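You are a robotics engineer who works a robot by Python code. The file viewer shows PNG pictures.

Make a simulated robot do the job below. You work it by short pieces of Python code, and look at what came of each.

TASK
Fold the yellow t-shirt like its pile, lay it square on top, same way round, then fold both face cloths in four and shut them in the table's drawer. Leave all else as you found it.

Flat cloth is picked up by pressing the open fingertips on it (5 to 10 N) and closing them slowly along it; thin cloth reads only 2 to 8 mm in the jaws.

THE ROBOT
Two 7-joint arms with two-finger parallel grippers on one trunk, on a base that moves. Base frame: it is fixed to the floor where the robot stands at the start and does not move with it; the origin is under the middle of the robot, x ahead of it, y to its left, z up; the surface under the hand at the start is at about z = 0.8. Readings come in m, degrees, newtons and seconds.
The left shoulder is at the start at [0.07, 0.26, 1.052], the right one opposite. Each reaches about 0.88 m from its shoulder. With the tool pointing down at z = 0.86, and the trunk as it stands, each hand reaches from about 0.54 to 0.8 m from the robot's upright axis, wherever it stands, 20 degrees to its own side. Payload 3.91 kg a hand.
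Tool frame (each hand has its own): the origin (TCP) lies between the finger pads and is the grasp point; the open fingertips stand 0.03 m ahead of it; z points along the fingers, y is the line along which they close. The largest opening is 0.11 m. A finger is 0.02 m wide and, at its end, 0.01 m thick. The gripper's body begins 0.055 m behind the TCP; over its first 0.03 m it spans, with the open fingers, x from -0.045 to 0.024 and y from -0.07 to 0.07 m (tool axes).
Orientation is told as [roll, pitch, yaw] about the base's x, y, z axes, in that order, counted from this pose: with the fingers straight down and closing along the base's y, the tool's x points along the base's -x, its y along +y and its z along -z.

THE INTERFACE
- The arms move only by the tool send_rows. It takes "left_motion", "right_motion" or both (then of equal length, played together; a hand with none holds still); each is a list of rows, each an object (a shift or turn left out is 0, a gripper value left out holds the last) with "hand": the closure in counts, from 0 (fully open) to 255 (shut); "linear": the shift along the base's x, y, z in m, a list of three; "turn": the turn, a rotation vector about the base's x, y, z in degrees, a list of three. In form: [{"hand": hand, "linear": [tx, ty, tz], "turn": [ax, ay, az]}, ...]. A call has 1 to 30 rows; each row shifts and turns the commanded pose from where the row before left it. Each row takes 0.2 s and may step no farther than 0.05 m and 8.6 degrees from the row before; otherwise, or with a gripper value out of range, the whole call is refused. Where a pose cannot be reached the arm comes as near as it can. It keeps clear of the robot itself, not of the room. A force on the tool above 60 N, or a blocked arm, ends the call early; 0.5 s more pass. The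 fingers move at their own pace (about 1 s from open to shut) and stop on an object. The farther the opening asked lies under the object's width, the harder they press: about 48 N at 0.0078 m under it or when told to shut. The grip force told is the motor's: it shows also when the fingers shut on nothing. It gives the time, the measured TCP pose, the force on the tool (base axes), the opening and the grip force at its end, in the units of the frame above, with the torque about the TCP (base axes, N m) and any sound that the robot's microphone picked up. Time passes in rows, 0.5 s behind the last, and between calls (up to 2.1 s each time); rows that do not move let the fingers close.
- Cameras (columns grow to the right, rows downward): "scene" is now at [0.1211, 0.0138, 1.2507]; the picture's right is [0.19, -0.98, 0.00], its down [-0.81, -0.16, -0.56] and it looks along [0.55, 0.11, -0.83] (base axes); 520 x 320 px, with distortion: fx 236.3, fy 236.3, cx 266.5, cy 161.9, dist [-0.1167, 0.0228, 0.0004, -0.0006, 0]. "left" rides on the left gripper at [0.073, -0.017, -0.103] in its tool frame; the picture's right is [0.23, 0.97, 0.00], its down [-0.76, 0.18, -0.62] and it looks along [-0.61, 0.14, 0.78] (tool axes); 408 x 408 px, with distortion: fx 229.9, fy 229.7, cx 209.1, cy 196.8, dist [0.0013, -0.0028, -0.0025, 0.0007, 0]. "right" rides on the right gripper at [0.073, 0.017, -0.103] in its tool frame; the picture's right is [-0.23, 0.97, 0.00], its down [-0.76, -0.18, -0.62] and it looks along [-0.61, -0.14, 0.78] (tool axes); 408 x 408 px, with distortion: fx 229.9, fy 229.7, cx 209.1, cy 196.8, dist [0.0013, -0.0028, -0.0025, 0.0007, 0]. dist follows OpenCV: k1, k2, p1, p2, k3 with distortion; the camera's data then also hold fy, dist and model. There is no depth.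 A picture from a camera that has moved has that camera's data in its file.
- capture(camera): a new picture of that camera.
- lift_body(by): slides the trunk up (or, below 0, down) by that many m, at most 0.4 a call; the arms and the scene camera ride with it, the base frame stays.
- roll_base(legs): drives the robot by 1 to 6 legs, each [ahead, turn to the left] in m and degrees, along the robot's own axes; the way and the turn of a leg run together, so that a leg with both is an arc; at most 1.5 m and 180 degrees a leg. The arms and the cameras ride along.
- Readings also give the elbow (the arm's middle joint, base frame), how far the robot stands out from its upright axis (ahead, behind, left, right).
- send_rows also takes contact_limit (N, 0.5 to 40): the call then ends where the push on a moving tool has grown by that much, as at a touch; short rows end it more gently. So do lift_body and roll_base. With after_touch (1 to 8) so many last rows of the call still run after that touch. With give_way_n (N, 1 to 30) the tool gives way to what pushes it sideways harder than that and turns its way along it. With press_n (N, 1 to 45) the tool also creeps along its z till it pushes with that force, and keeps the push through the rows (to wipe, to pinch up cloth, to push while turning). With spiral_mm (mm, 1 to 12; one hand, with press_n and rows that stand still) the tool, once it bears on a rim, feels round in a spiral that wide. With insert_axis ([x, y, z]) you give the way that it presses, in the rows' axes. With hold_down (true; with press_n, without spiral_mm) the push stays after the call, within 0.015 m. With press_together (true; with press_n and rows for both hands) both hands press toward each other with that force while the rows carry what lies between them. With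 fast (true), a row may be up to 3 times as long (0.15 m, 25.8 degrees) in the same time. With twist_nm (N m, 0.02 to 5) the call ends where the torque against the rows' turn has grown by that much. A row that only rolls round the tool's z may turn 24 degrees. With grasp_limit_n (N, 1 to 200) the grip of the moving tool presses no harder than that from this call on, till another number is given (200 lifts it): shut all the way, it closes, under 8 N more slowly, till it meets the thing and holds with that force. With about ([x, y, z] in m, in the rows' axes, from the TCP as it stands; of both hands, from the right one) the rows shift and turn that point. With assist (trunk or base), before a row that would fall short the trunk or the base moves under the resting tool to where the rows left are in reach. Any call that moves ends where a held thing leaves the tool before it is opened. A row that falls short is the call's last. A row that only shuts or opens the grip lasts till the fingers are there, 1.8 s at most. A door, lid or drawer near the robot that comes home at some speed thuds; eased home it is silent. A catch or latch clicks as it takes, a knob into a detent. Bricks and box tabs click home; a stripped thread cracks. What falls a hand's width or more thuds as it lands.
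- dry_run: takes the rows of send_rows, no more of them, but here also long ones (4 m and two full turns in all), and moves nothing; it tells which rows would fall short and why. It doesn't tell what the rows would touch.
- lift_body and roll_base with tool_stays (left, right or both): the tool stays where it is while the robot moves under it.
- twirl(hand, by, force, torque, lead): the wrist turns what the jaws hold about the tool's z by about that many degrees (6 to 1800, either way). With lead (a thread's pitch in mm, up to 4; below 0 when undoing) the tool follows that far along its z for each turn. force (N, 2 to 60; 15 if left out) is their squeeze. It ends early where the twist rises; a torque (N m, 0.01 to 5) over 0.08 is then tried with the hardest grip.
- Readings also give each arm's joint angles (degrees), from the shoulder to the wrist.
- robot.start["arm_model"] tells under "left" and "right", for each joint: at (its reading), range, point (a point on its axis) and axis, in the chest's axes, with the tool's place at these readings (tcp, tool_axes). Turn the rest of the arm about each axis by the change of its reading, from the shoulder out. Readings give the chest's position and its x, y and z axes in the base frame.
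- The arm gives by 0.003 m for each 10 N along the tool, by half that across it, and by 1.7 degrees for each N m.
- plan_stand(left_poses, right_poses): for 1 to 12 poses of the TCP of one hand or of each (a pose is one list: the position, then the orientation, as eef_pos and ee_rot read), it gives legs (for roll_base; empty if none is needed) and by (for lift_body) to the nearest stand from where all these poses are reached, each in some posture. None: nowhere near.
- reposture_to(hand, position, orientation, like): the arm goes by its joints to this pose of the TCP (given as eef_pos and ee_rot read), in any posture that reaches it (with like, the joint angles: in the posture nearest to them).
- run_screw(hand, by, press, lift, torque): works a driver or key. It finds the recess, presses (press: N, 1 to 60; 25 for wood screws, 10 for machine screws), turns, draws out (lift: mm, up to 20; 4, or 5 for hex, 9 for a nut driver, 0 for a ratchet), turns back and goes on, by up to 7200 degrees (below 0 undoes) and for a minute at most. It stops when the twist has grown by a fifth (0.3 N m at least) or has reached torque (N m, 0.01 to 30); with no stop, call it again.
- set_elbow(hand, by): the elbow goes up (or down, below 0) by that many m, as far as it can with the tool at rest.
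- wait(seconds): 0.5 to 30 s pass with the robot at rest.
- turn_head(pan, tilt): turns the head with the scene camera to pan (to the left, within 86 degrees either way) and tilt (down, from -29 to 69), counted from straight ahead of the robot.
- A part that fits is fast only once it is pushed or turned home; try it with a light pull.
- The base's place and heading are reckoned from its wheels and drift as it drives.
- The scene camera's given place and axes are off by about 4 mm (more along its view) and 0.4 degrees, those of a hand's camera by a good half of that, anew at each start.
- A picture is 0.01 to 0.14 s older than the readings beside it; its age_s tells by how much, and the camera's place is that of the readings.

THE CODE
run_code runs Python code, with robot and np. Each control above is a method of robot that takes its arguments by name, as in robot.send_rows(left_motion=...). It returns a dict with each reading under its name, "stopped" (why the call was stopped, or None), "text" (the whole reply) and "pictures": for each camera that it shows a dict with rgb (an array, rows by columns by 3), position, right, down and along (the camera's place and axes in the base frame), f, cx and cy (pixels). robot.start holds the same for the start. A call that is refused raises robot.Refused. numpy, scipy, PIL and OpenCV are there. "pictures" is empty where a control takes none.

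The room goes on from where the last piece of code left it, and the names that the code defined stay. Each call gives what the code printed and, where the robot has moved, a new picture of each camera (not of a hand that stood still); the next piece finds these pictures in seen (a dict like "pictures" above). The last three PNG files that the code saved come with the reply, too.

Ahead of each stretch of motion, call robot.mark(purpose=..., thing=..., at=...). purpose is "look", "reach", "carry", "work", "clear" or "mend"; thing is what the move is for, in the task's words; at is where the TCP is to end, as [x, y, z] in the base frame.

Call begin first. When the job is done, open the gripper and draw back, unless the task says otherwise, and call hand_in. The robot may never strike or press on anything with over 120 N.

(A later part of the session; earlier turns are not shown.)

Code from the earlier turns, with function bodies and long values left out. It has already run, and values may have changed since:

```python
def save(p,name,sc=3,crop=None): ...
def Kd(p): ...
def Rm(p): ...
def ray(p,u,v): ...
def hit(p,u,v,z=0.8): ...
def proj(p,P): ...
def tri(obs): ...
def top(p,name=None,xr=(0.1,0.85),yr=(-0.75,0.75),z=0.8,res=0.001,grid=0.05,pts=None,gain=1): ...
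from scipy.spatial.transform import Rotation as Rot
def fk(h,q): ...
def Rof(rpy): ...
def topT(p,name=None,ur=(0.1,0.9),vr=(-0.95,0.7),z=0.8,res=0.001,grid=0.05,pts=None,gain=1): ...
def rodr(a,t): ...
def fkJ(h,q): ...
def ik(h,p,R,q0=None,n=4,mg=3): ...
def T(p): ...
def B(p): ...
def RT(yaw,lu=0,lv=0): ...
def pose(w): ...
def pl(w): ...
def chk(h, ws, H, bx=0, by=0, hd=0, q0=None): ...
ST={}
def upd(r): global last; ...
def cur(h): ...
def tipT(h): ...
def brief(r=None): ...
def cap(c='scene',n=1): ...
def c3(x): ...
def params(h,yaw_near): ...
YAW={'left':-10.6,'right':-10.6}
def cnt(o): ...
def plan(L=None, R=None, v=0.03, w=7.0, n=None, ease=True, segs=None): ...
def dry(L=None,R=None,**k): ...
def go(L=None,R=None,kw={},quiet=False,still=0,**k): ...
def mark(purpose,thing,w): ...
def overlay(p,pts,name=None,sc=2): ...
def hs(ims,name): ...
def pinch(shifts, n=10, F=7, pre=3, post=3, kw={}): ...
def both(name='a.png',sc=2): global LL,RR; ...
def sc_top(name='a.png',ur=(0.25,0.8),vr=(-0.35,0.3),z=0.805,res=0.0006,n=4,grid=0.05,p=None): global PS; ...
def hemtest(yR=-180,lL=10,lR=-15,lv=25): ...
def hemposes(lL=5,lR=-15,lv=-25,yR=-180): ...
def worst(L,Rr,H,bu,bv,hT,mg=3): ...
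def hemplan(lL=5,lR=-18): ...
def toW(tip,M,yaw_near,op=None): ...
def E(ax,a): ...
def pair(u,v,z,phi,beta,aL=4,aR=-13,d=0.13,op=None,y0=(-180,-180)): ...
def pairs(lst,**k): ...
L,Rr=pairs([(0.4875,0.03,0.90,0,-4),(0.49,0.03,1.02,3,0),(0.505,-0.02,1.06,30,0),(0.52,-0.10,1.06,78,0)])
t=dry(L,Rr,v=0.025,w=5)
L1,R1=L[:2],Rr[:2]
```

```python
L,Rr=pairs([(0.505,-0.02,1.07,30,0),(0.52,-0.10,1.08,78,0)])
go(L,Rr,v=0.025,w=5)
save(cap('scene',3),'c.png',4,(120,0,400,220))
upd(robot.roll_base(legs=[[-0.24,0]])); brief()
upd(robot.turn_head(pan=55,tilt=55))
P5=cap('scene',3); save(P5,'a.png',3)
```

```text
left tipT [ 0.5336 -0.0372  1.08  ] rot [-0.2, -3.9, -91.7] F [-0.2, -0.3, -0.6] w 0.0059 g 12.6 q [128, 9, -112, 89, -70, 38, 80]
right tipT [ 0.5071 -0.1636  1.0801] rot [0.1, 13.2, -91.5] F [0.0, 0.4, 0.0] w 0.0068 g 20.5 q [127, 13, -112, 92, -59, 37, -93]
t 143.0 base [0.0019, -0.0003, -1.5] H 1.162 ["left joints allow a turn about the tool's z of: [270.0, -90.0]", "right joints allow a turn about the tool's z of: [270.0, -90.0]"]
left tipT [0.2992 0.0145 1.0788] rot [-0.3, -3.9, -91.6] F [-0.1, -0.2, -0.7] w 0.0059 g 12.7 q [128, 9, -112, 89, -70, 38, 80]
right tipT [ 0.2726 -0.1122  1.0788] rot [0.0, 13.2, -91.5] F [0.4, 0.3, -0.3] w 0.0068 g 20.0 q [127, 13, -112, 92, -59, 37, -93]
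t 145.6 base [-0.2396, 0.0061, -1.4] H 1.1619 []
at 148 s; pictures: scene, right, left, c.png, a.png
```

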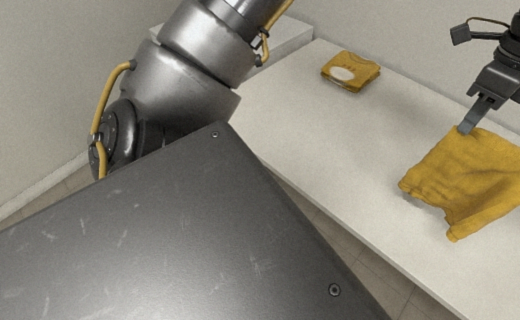

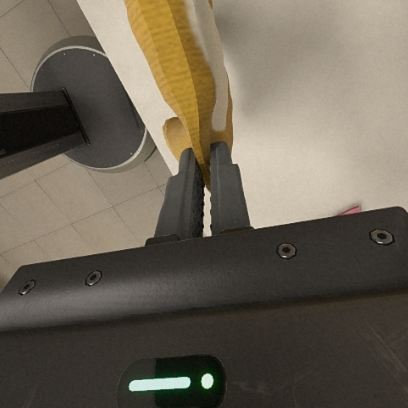

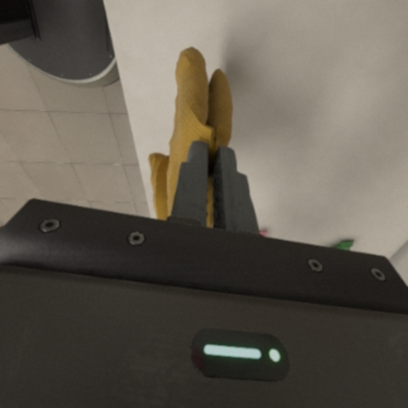

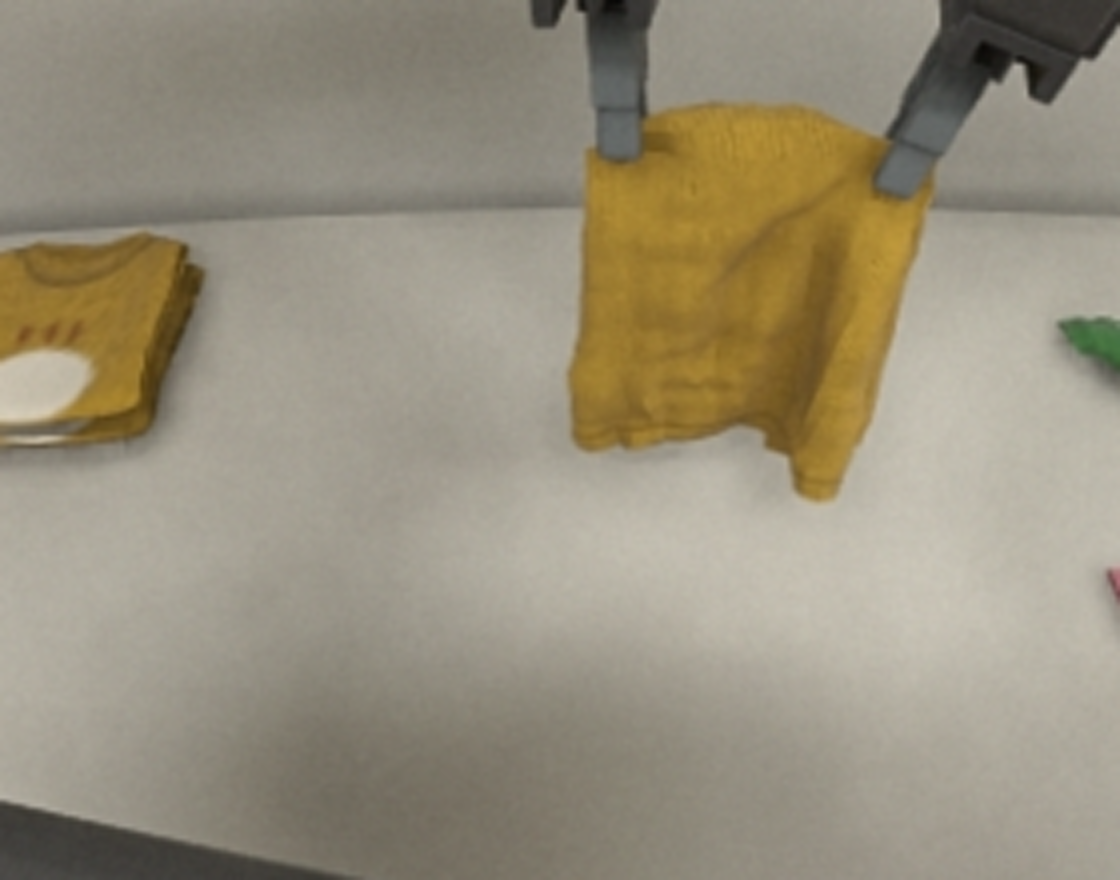

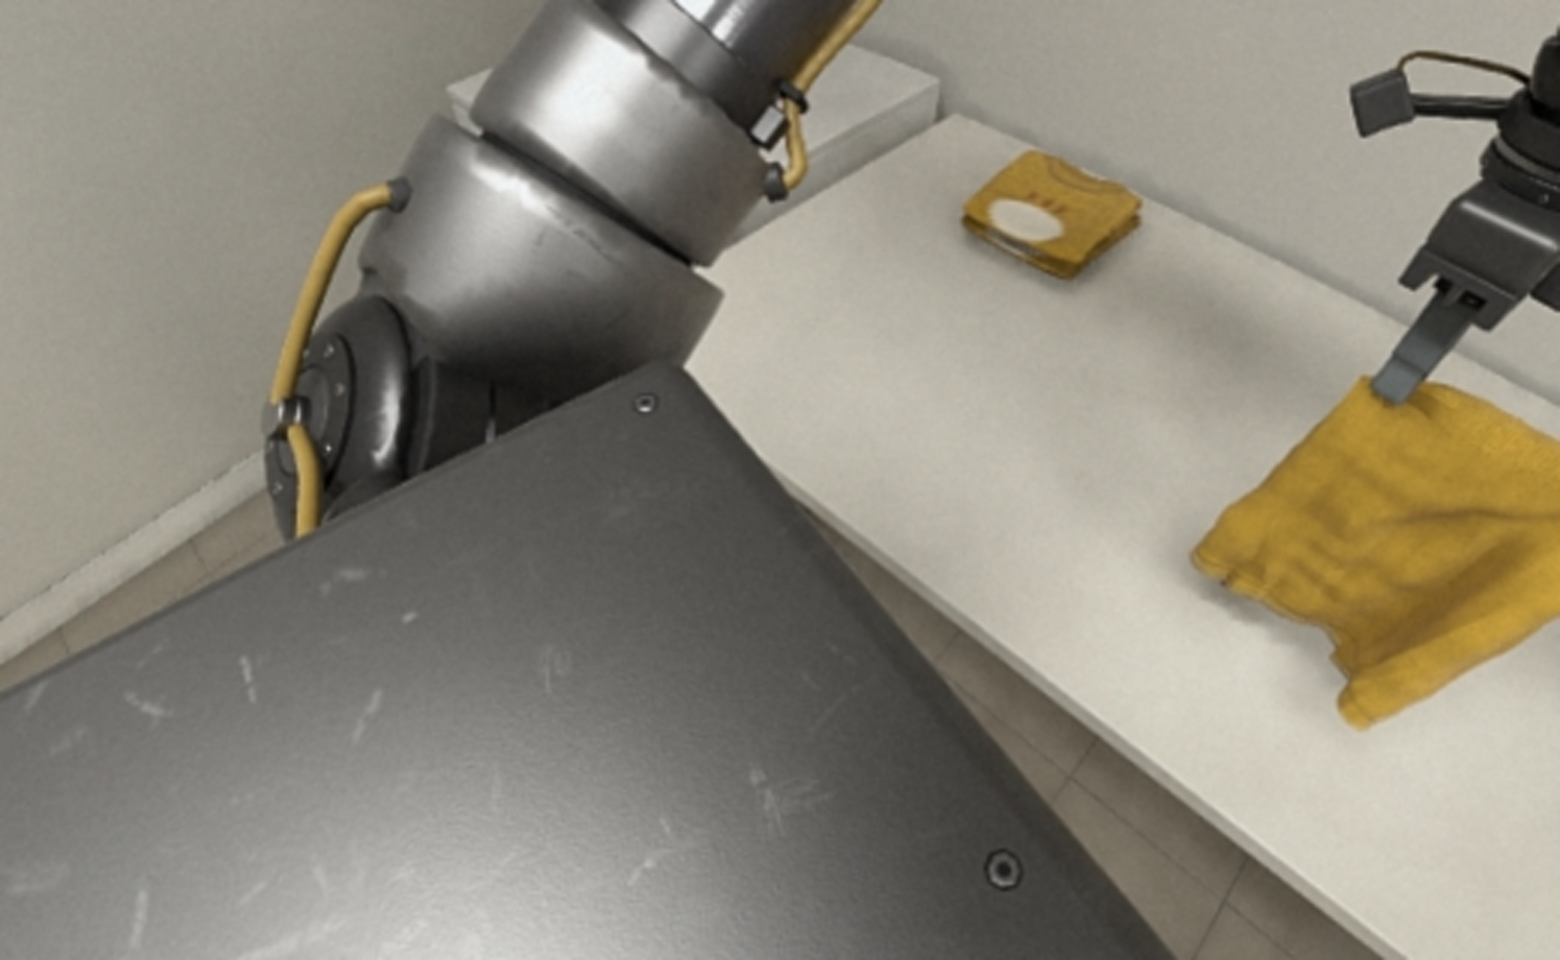

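```python
save(cap('right',1),'b.png',2)
mark("carry","yellow t-shirt",(0.54,0.34,1.08,-90))
upd(robot.turn_head(pan=5,tilt=45))
upd(robot.roll_base(legs=[[0,86],[0.35,-66]])); YAW['left']+=20; YAW['right']+=20; brief()
print(T(ST['robot x, y, heading'][:2]+[0]))
P6=cap('scene',3); save(P6,'a.png',3)
```

```text
left tipT [0.5194 0.4287 1.0795] rot [-0.2, -4.0, -70.9] F [-0.3, 0.0, -0.8] w 0.0044 g 48.0 q [128, 9, -112, 89, -70, 38, 80]
right tipT [0.539  0.3012 1.0793] rot [0.0, 13.2, -71.1] F [-0.1, 0.2, -0.1] w 0.0066 g 19.7 q [127, 13, -111, 92, -59, 37, -93]
t 157.5 base [-0.0458, 0.2695, 19.1] H 1.1619 []
[0.00455645 0.27332605 0.        ]
at 158 s; pictures: scene, right, left, b.png, a.png
```

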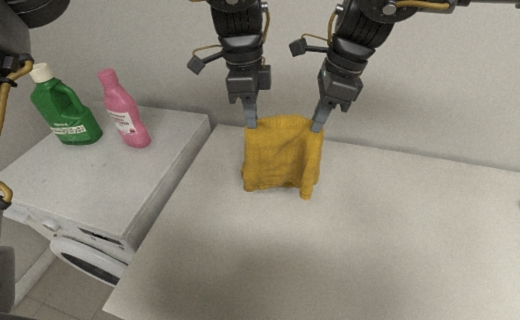

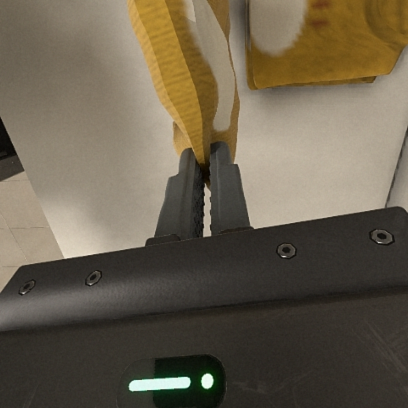

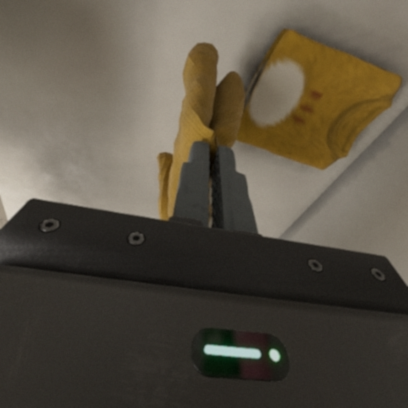

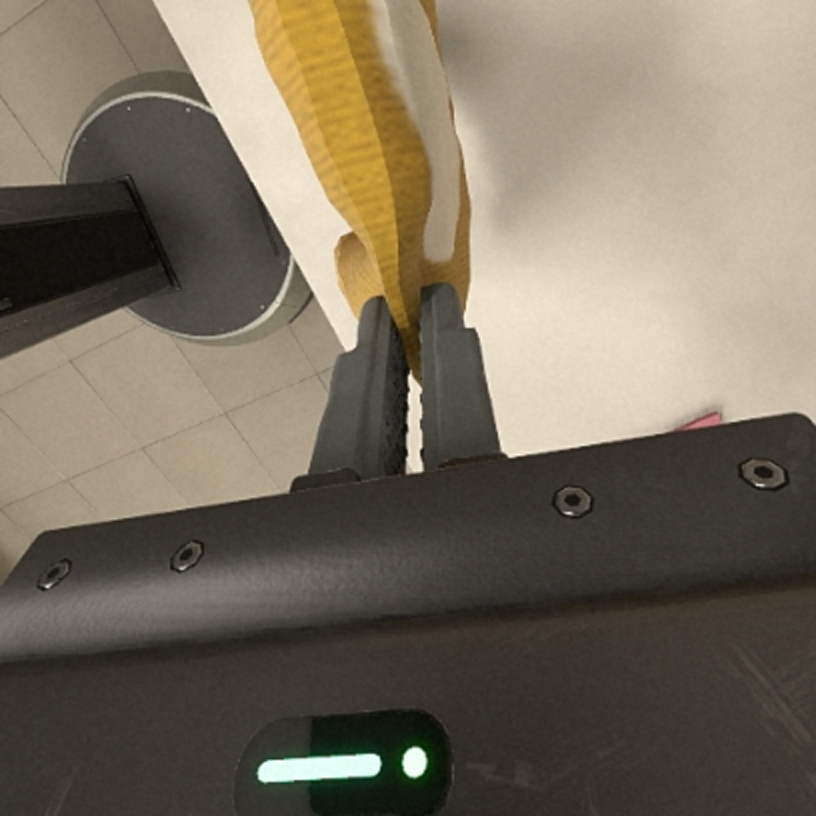

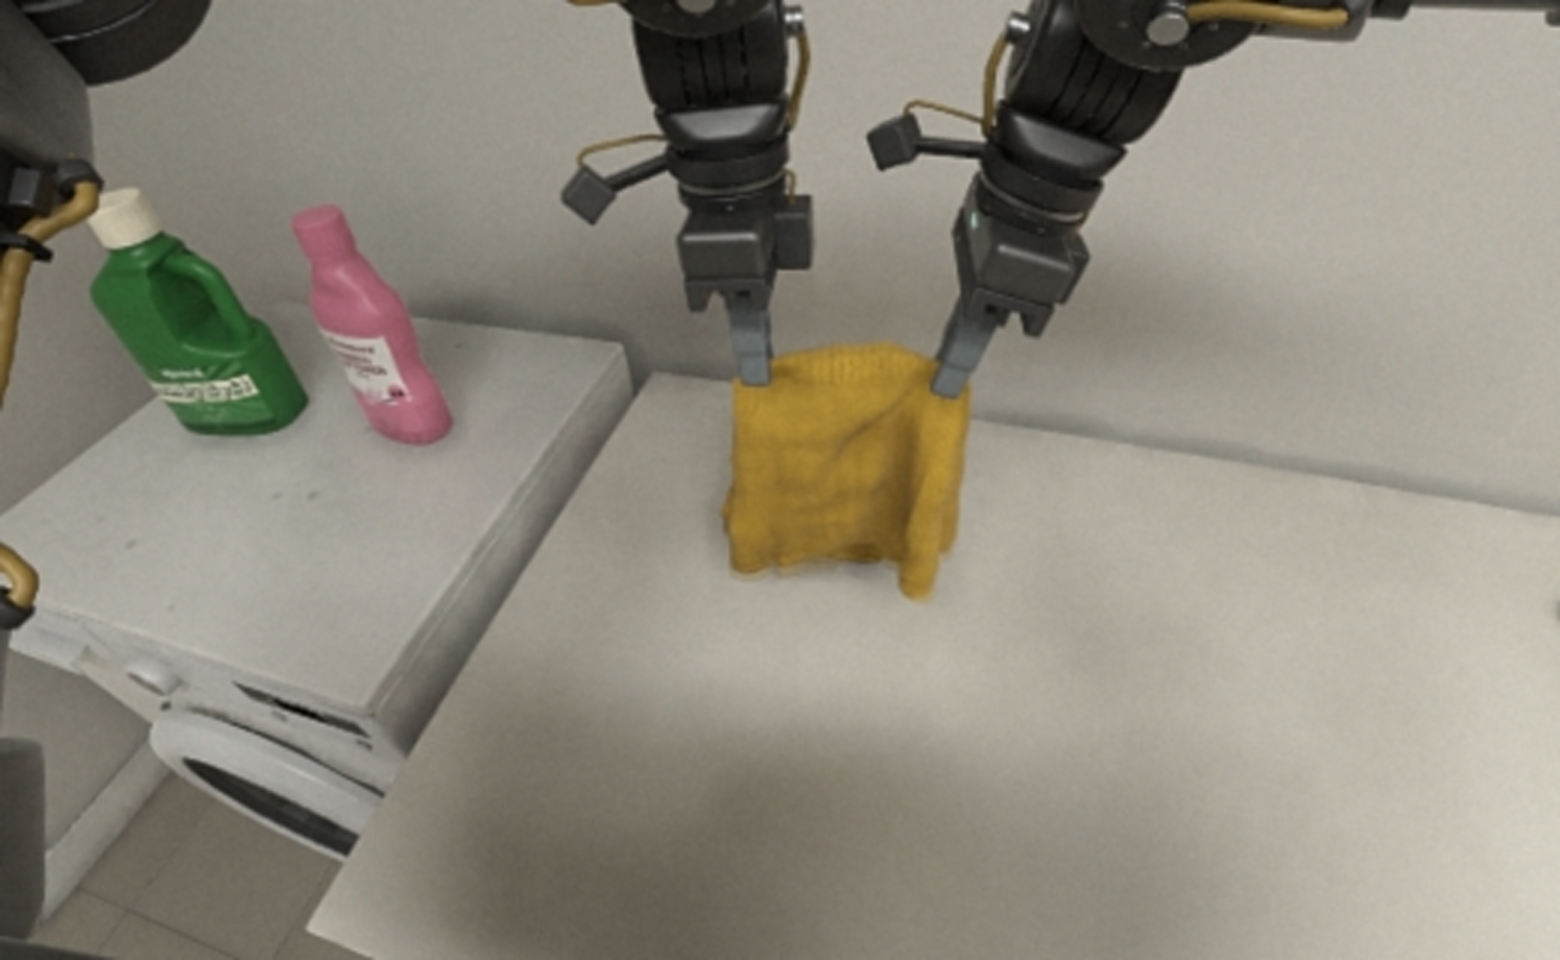

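```python
LL=cap('left',2); RR=cap('right',2)
hs([overlay(LL,[],sc=2),overlay(RR,[],sc=2)],'b.png')
hs([topT(LL,None,(0.5,0.92),(0.25,0.6),0.833,0.0005,0.02,gain=1.5),topT(RR,None,(0.5,0.92),(0.25,0.6),0.833,0.0005,0.02)],'c.png')
sc_top(ur=(0.1,0.95),vr=(-0.2,0.8),z=0.80,res=0.001,grid=0.05);
```

```text
at 162 s; pictures: b.png, c.png, a.png
```

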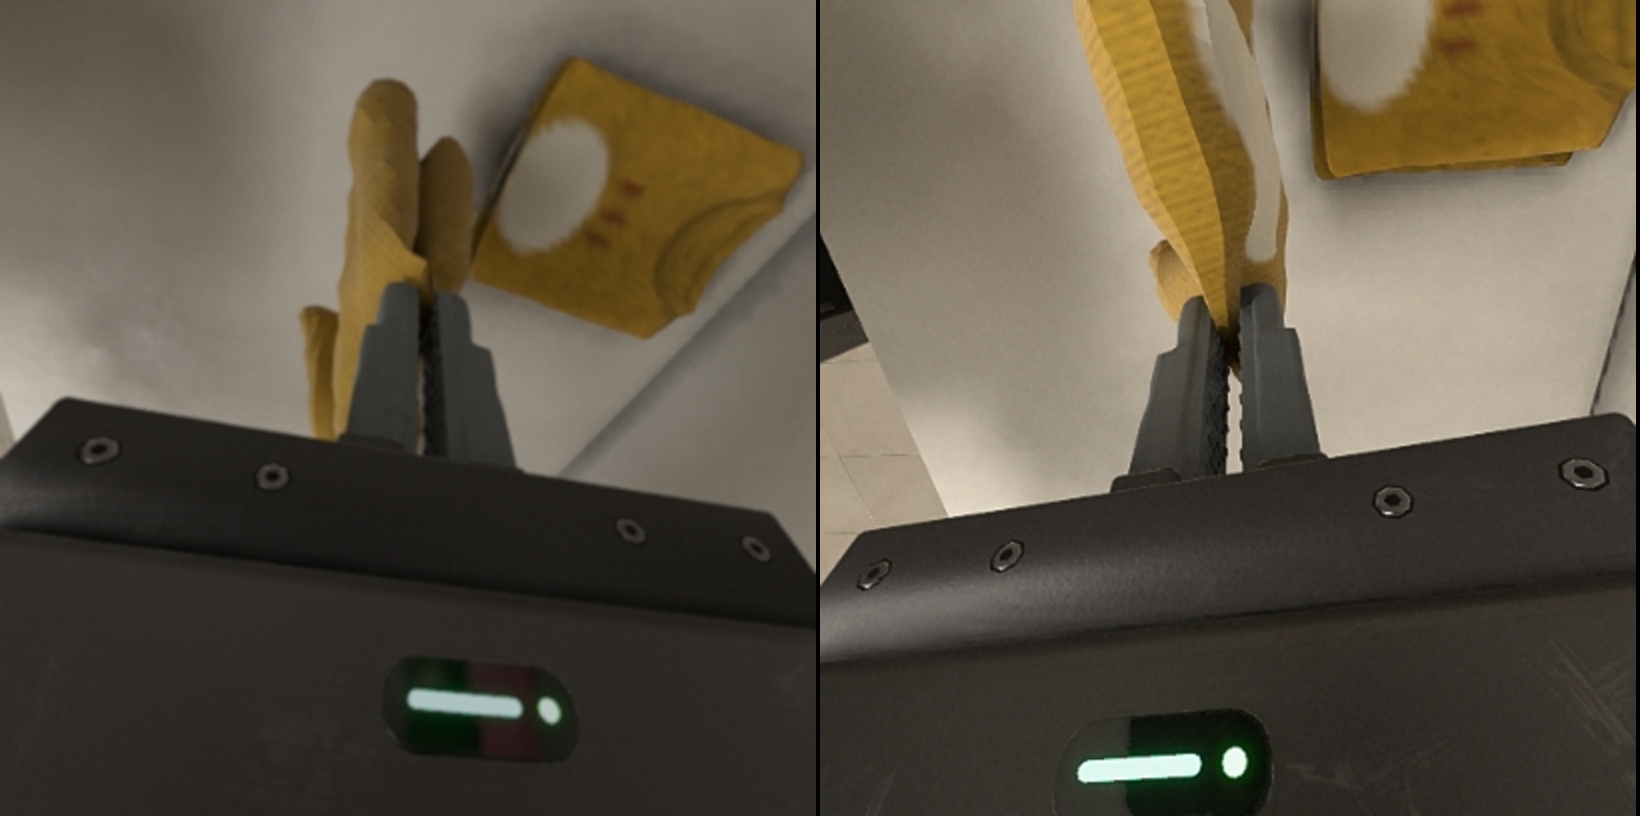

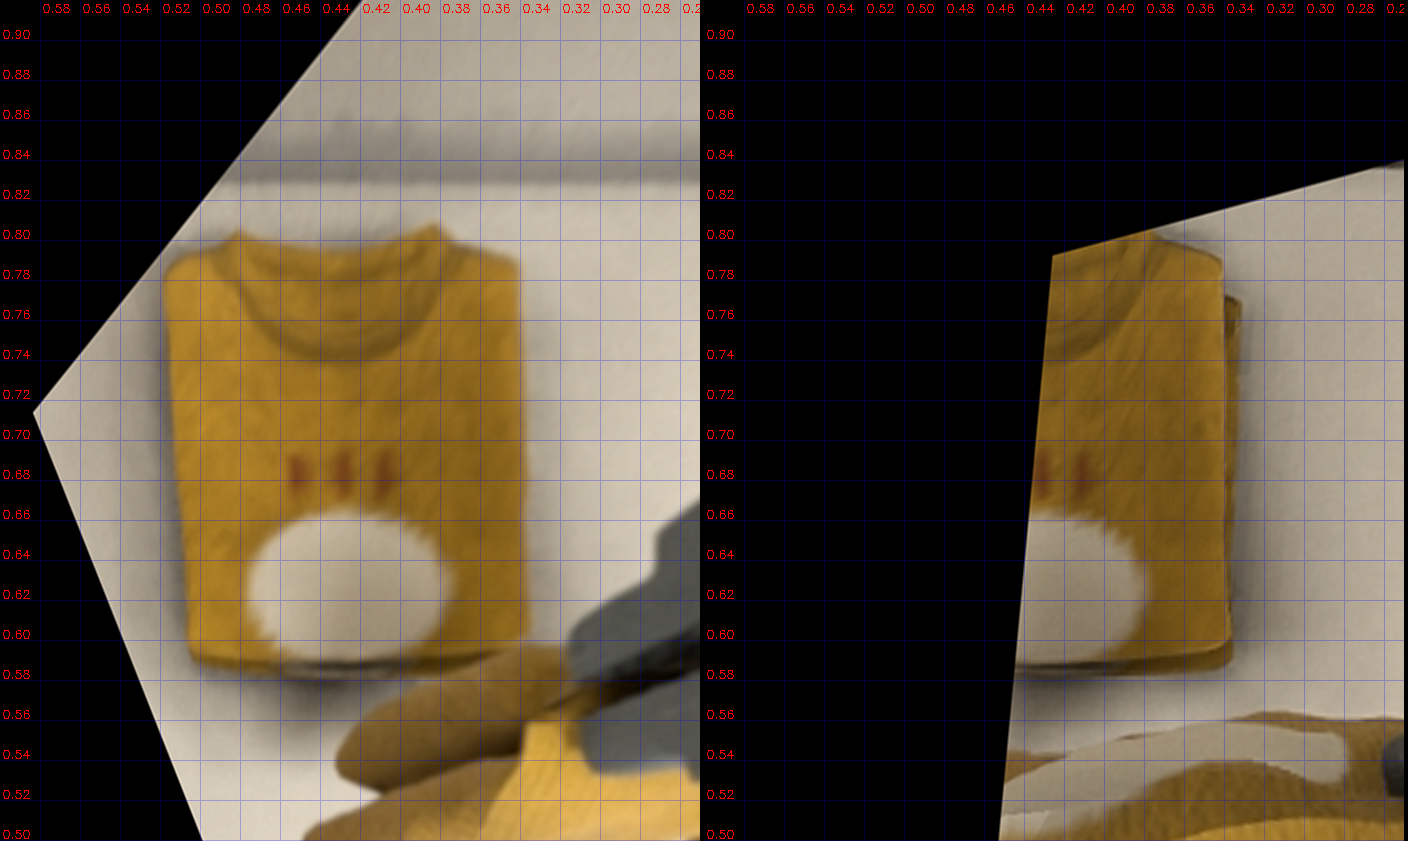

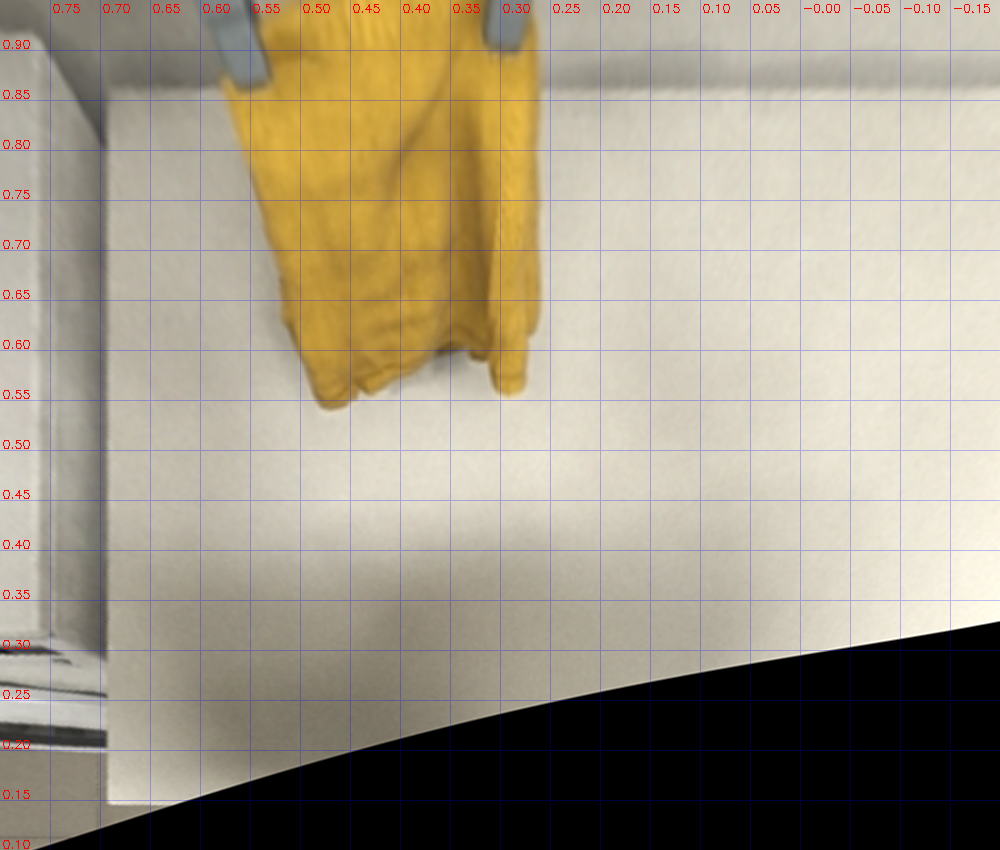

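```python
L,Rr=pairs([(0.62,0.405,1.085,94,22),(0.73,0.428,1.075,91,50)])
L2,R2=pairs([(0.80,0.429,1.05,91,50),(0.76,0.428,1.0,91,50),(0.68,0.427,0.93,91,52),(0.60,0.425,0.855,91,55),(0.54,0.425,0.89,91,55)])
t=dry(L+L2,Rr+R2,v=0.04)
mark("carry","yellow t-shirt",L2[3])
go(L,Rr,v=0.022,w=5)
both('b.png'); save(cap('scene',3),'a.png',5,(170,30,400,200))
```

```text
22 rows: every row is in reach
left tipT [0.728  0.4933 1.0756] rot [50.0, -2.4, -81.4] F [-0.2, 0.8, -1.0] w 0.0044 g 47.7 q [120, 16, -120, 88, -43, -14, 63]
right tipT [0.7305 0.3633 1.0751] rot [50.9, 8.3, -68.4] F [-0.1, 0.5, 0.2] w 0.0066 g 18.9 q [121, 2, -121, 85, -48, -15, -94]
t 165.0 base [-0.0458, 0.2695, 19.1] H 1.1621 ["left joints allow a turn about the tool's z of: [250.0, -130.0]", "right joints allow a turn about the tool's z of: [290.0, -90.0]"]
at 166 s; pictures: scene, right, left, b.png, a.png
```

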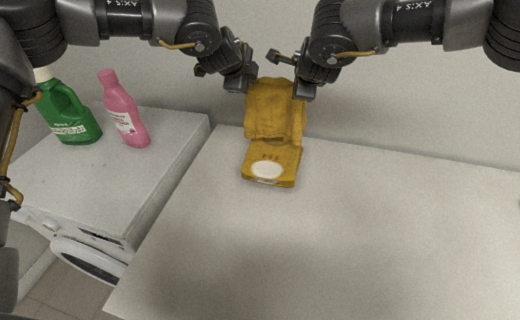

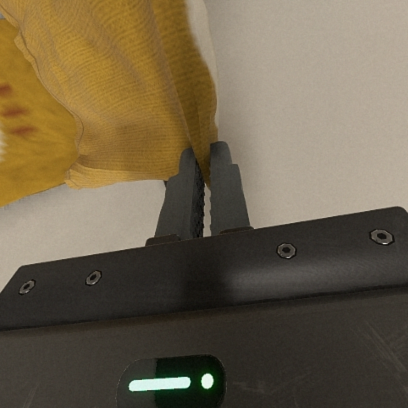

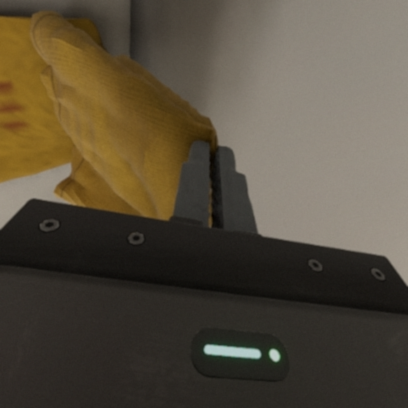

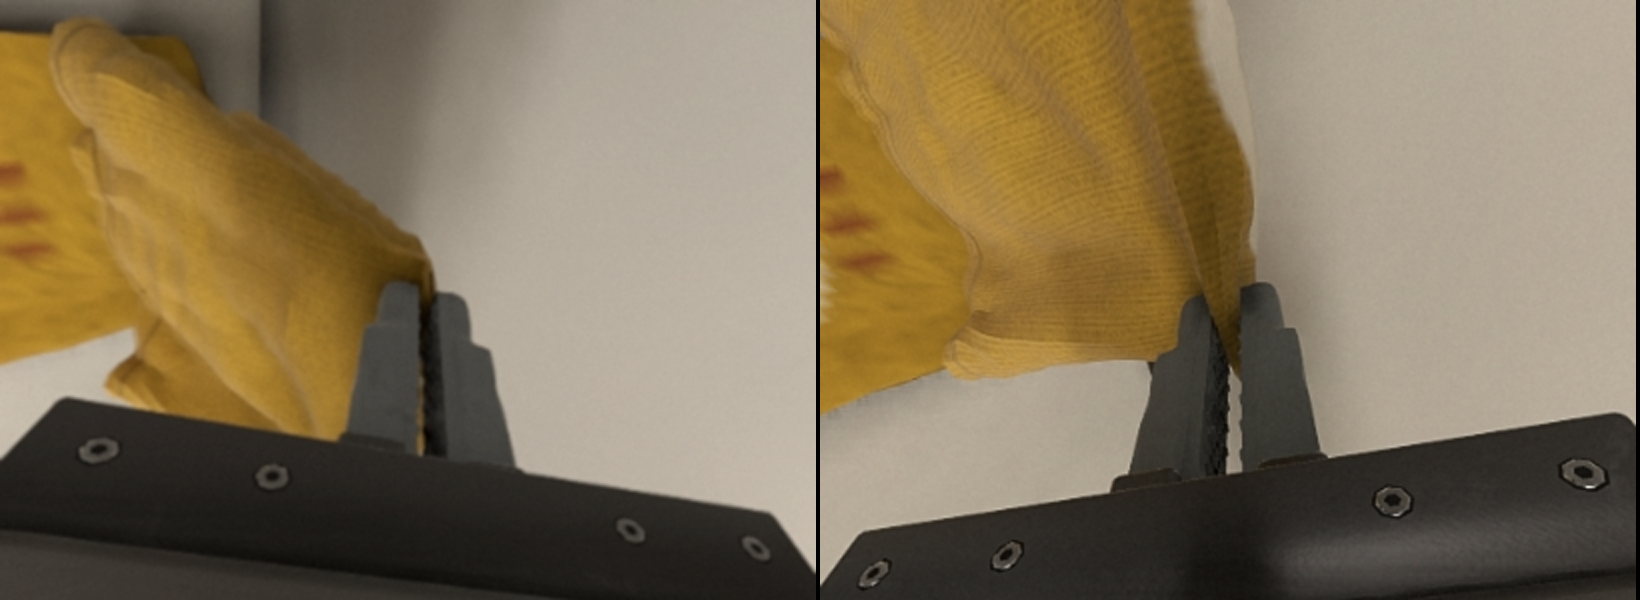

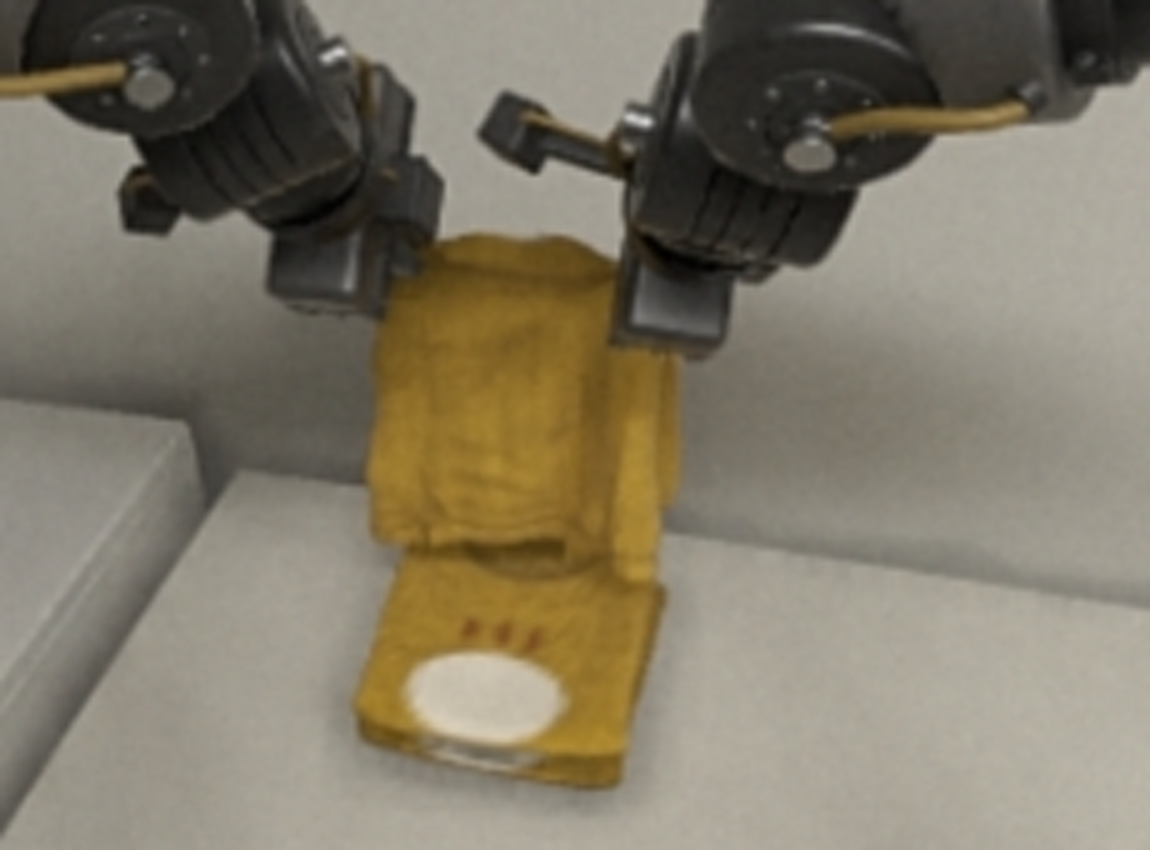

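```python
PS=cap('scene',2)
for nm,o in [('right hem',[(PS,297,146),(RR,64,180),(LL,55,191)]),('left hem',[(PS,246,137.5),(LL,29,22)])]:
    X,res=tri(o); print(nm,np.round(T(X),3),res)
print(T(LL['position']),T(RR['position']),T(PS['position']))
for u,v in [(122,57),(95,20),(130,60)]:
    r=T(ray(LL,u,v)); c=T(LL['position']); print([np.round(c+r*(vv-c[1])/r[1],3) for vv in (0.51,0.48)])
```

```text
right hem [0.688 0.345 0.894] [array([-2.3,  0.8]), array([7.4, 2.5]), array([-1.9,  1.8])]
left hem [0.712 0.515 0.876] [array([-1.1,  0.6]), array([4.9, 5.3])]
[0.61896362 0.57352786 1.1454    ] [0.62874644 0.40291688 1.1818    ] [0.13662038 0.30110678 1.3747    ]
[array([0.76 , 0.51 , 0.933]), array([0.827, 0.48 , 0.832])]
[array([0.817, 0.51 , 0.788]), array([0.91, 0.48, 0.62])]
[array([0.764, 0.51 , 0.941]), array([0.832, 0.48 , 0.844])]
at 167 s; pictures: none, as the robot has not moved
```

```python
L,Rr=pairs([(0.80,0.427,1.07,91,50),(0.834,0.427,1.045,91,50),(0.826,0.427,1.018,91,50),(0.785,0.427,0.998,91,50),(0.742,0.427,0.968,91,50)])
t=dry(L,Rr,v=0.015)
if 'every' in t: go(L,Rr,v=0.015,w=5)
both('b.png'); save(cap('scene',3),'a.png',5,(170,60,400,230))
```

```text
18 rows: every row is in reach
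left tipT [0.7415 0.4923 0.9675] rot [50.3, -2.8, -81.4] F [0.1, 0.5, -1.2] w 0.0044 g 47.7 q [107, 16, -121, 86, -36, -24, 57]
right tipT [0.7432 0.362  0.9676] rot [50.7, 8.3, -68.4] F [0.0, 0.5, 0.0] w 0.0066 g 19.0 q [107, 4, -120, 82, -45, -27, -100]
t 170.6 base [-0.0458, 0.2695, 19.1] H 1.1627 ["left joints allow a turn about the tool's z of: [240.0, -310.0]", "right joints allow a turn about the tool's z of: [360.0, -90.0]"]
at 171 s; pictures: scene, right, left, b.png, a.png
```

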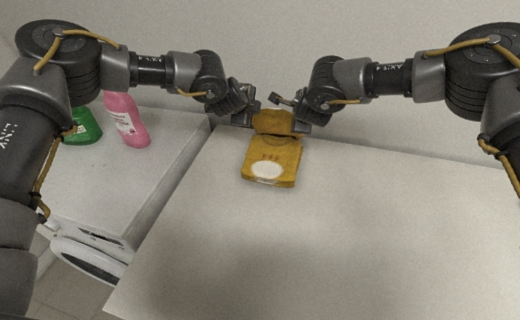

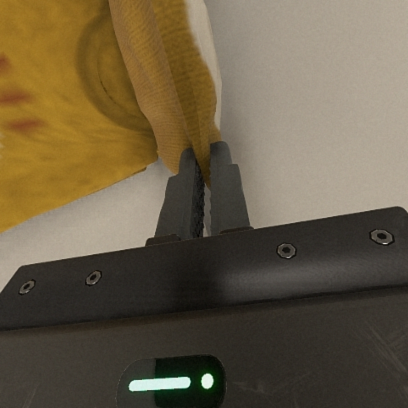

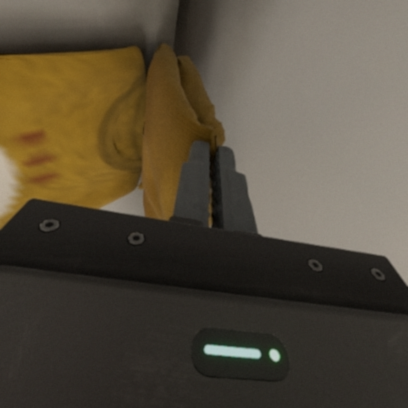

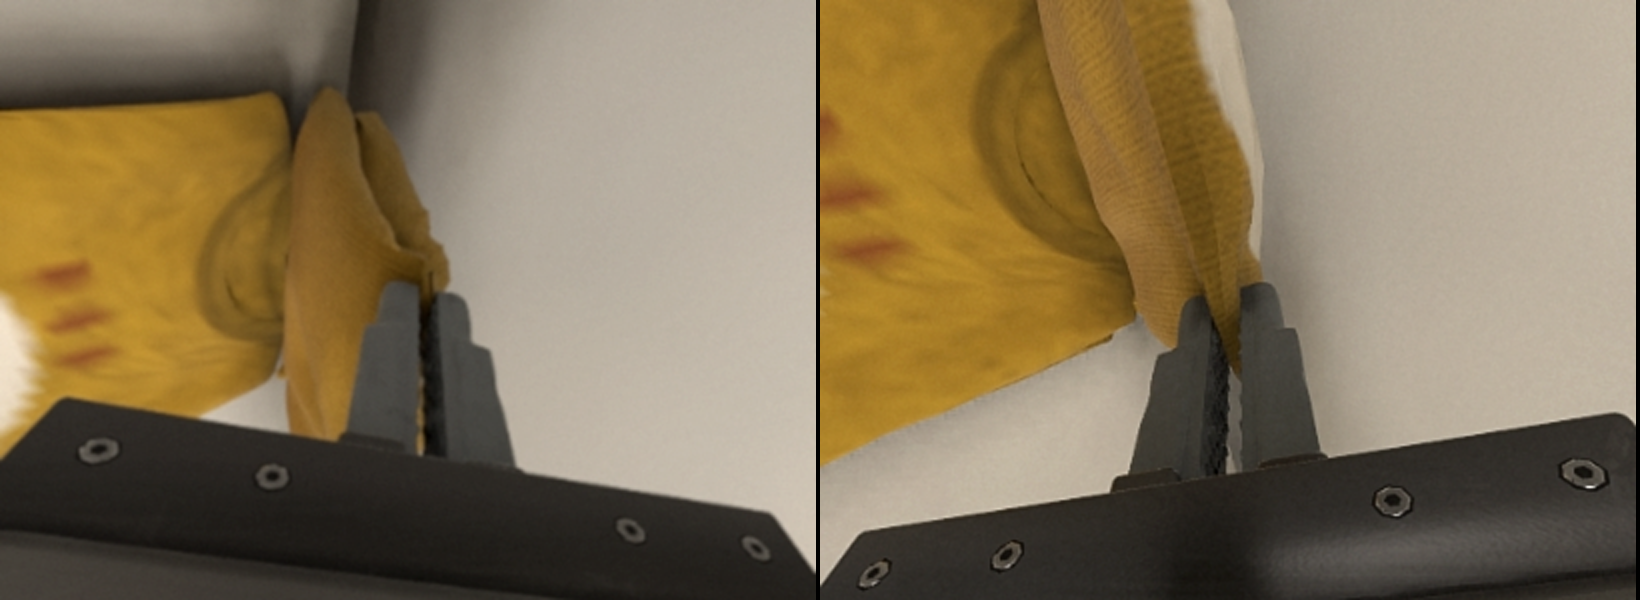

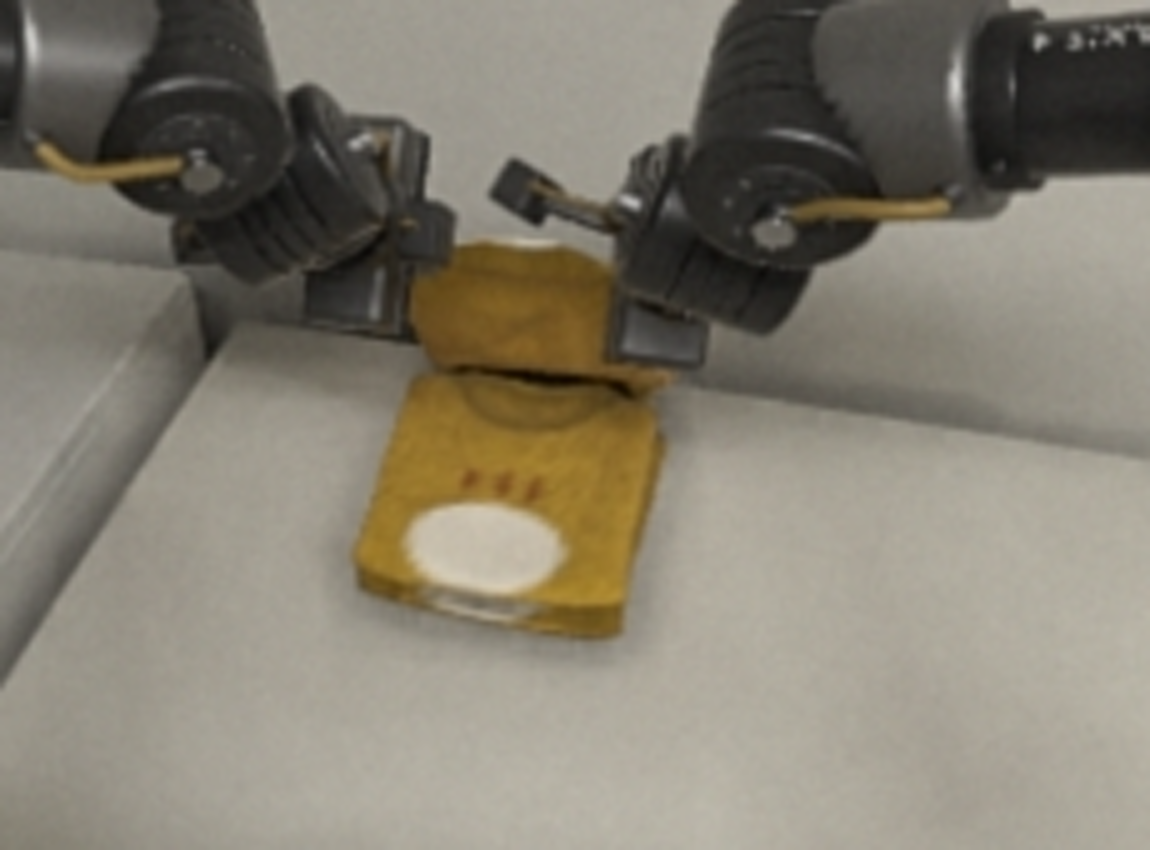

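```python
L,Rr=pairs([(0.68,0.426,0.932,91,52),(0.615,0.425,0.872,91,55)])
go(L,Rr,v=0.013,w=5)
both('b.png'); save(cap('scene',3),'a.png',6,(190,90,370,230))
hs([topT(LL,None,(0.5,0.92),(0.25,0.6),0.85,0.0005,0.02,gain=1.2),topT(RR,None,(0.5,0.92),(0.25,0.6),0.85,0.0005,0.02)],'c.png')
```

```text
left tipT [0.6137 0.4894 0.8719] rot [54.7, -2.1, -81.9] F [0.3, 0.9, -1.1] w 0.0044 g 48.8 q [97, 24, -123, 113, -33, -56, 60]
right tipT [0.6165 0.3603 0.8726] rot [55.4, 7.6, -67.9] F [0.2, 0.3, 0.2] w 0.0066 g 19.4 q [99, -3, -123, 103, -63, -53, -70]
t 174.3 base [-0.0458, 0.2695, 19.1] H 1.162 ["left joints allow a turn about the tool's z of: [250.0, -280.0]", "right joints allow a turn about the tool's z of: [360.0, -110.0]"]
at 174 s; pictures: scene, right, left, b.png, a.png, c.png
```

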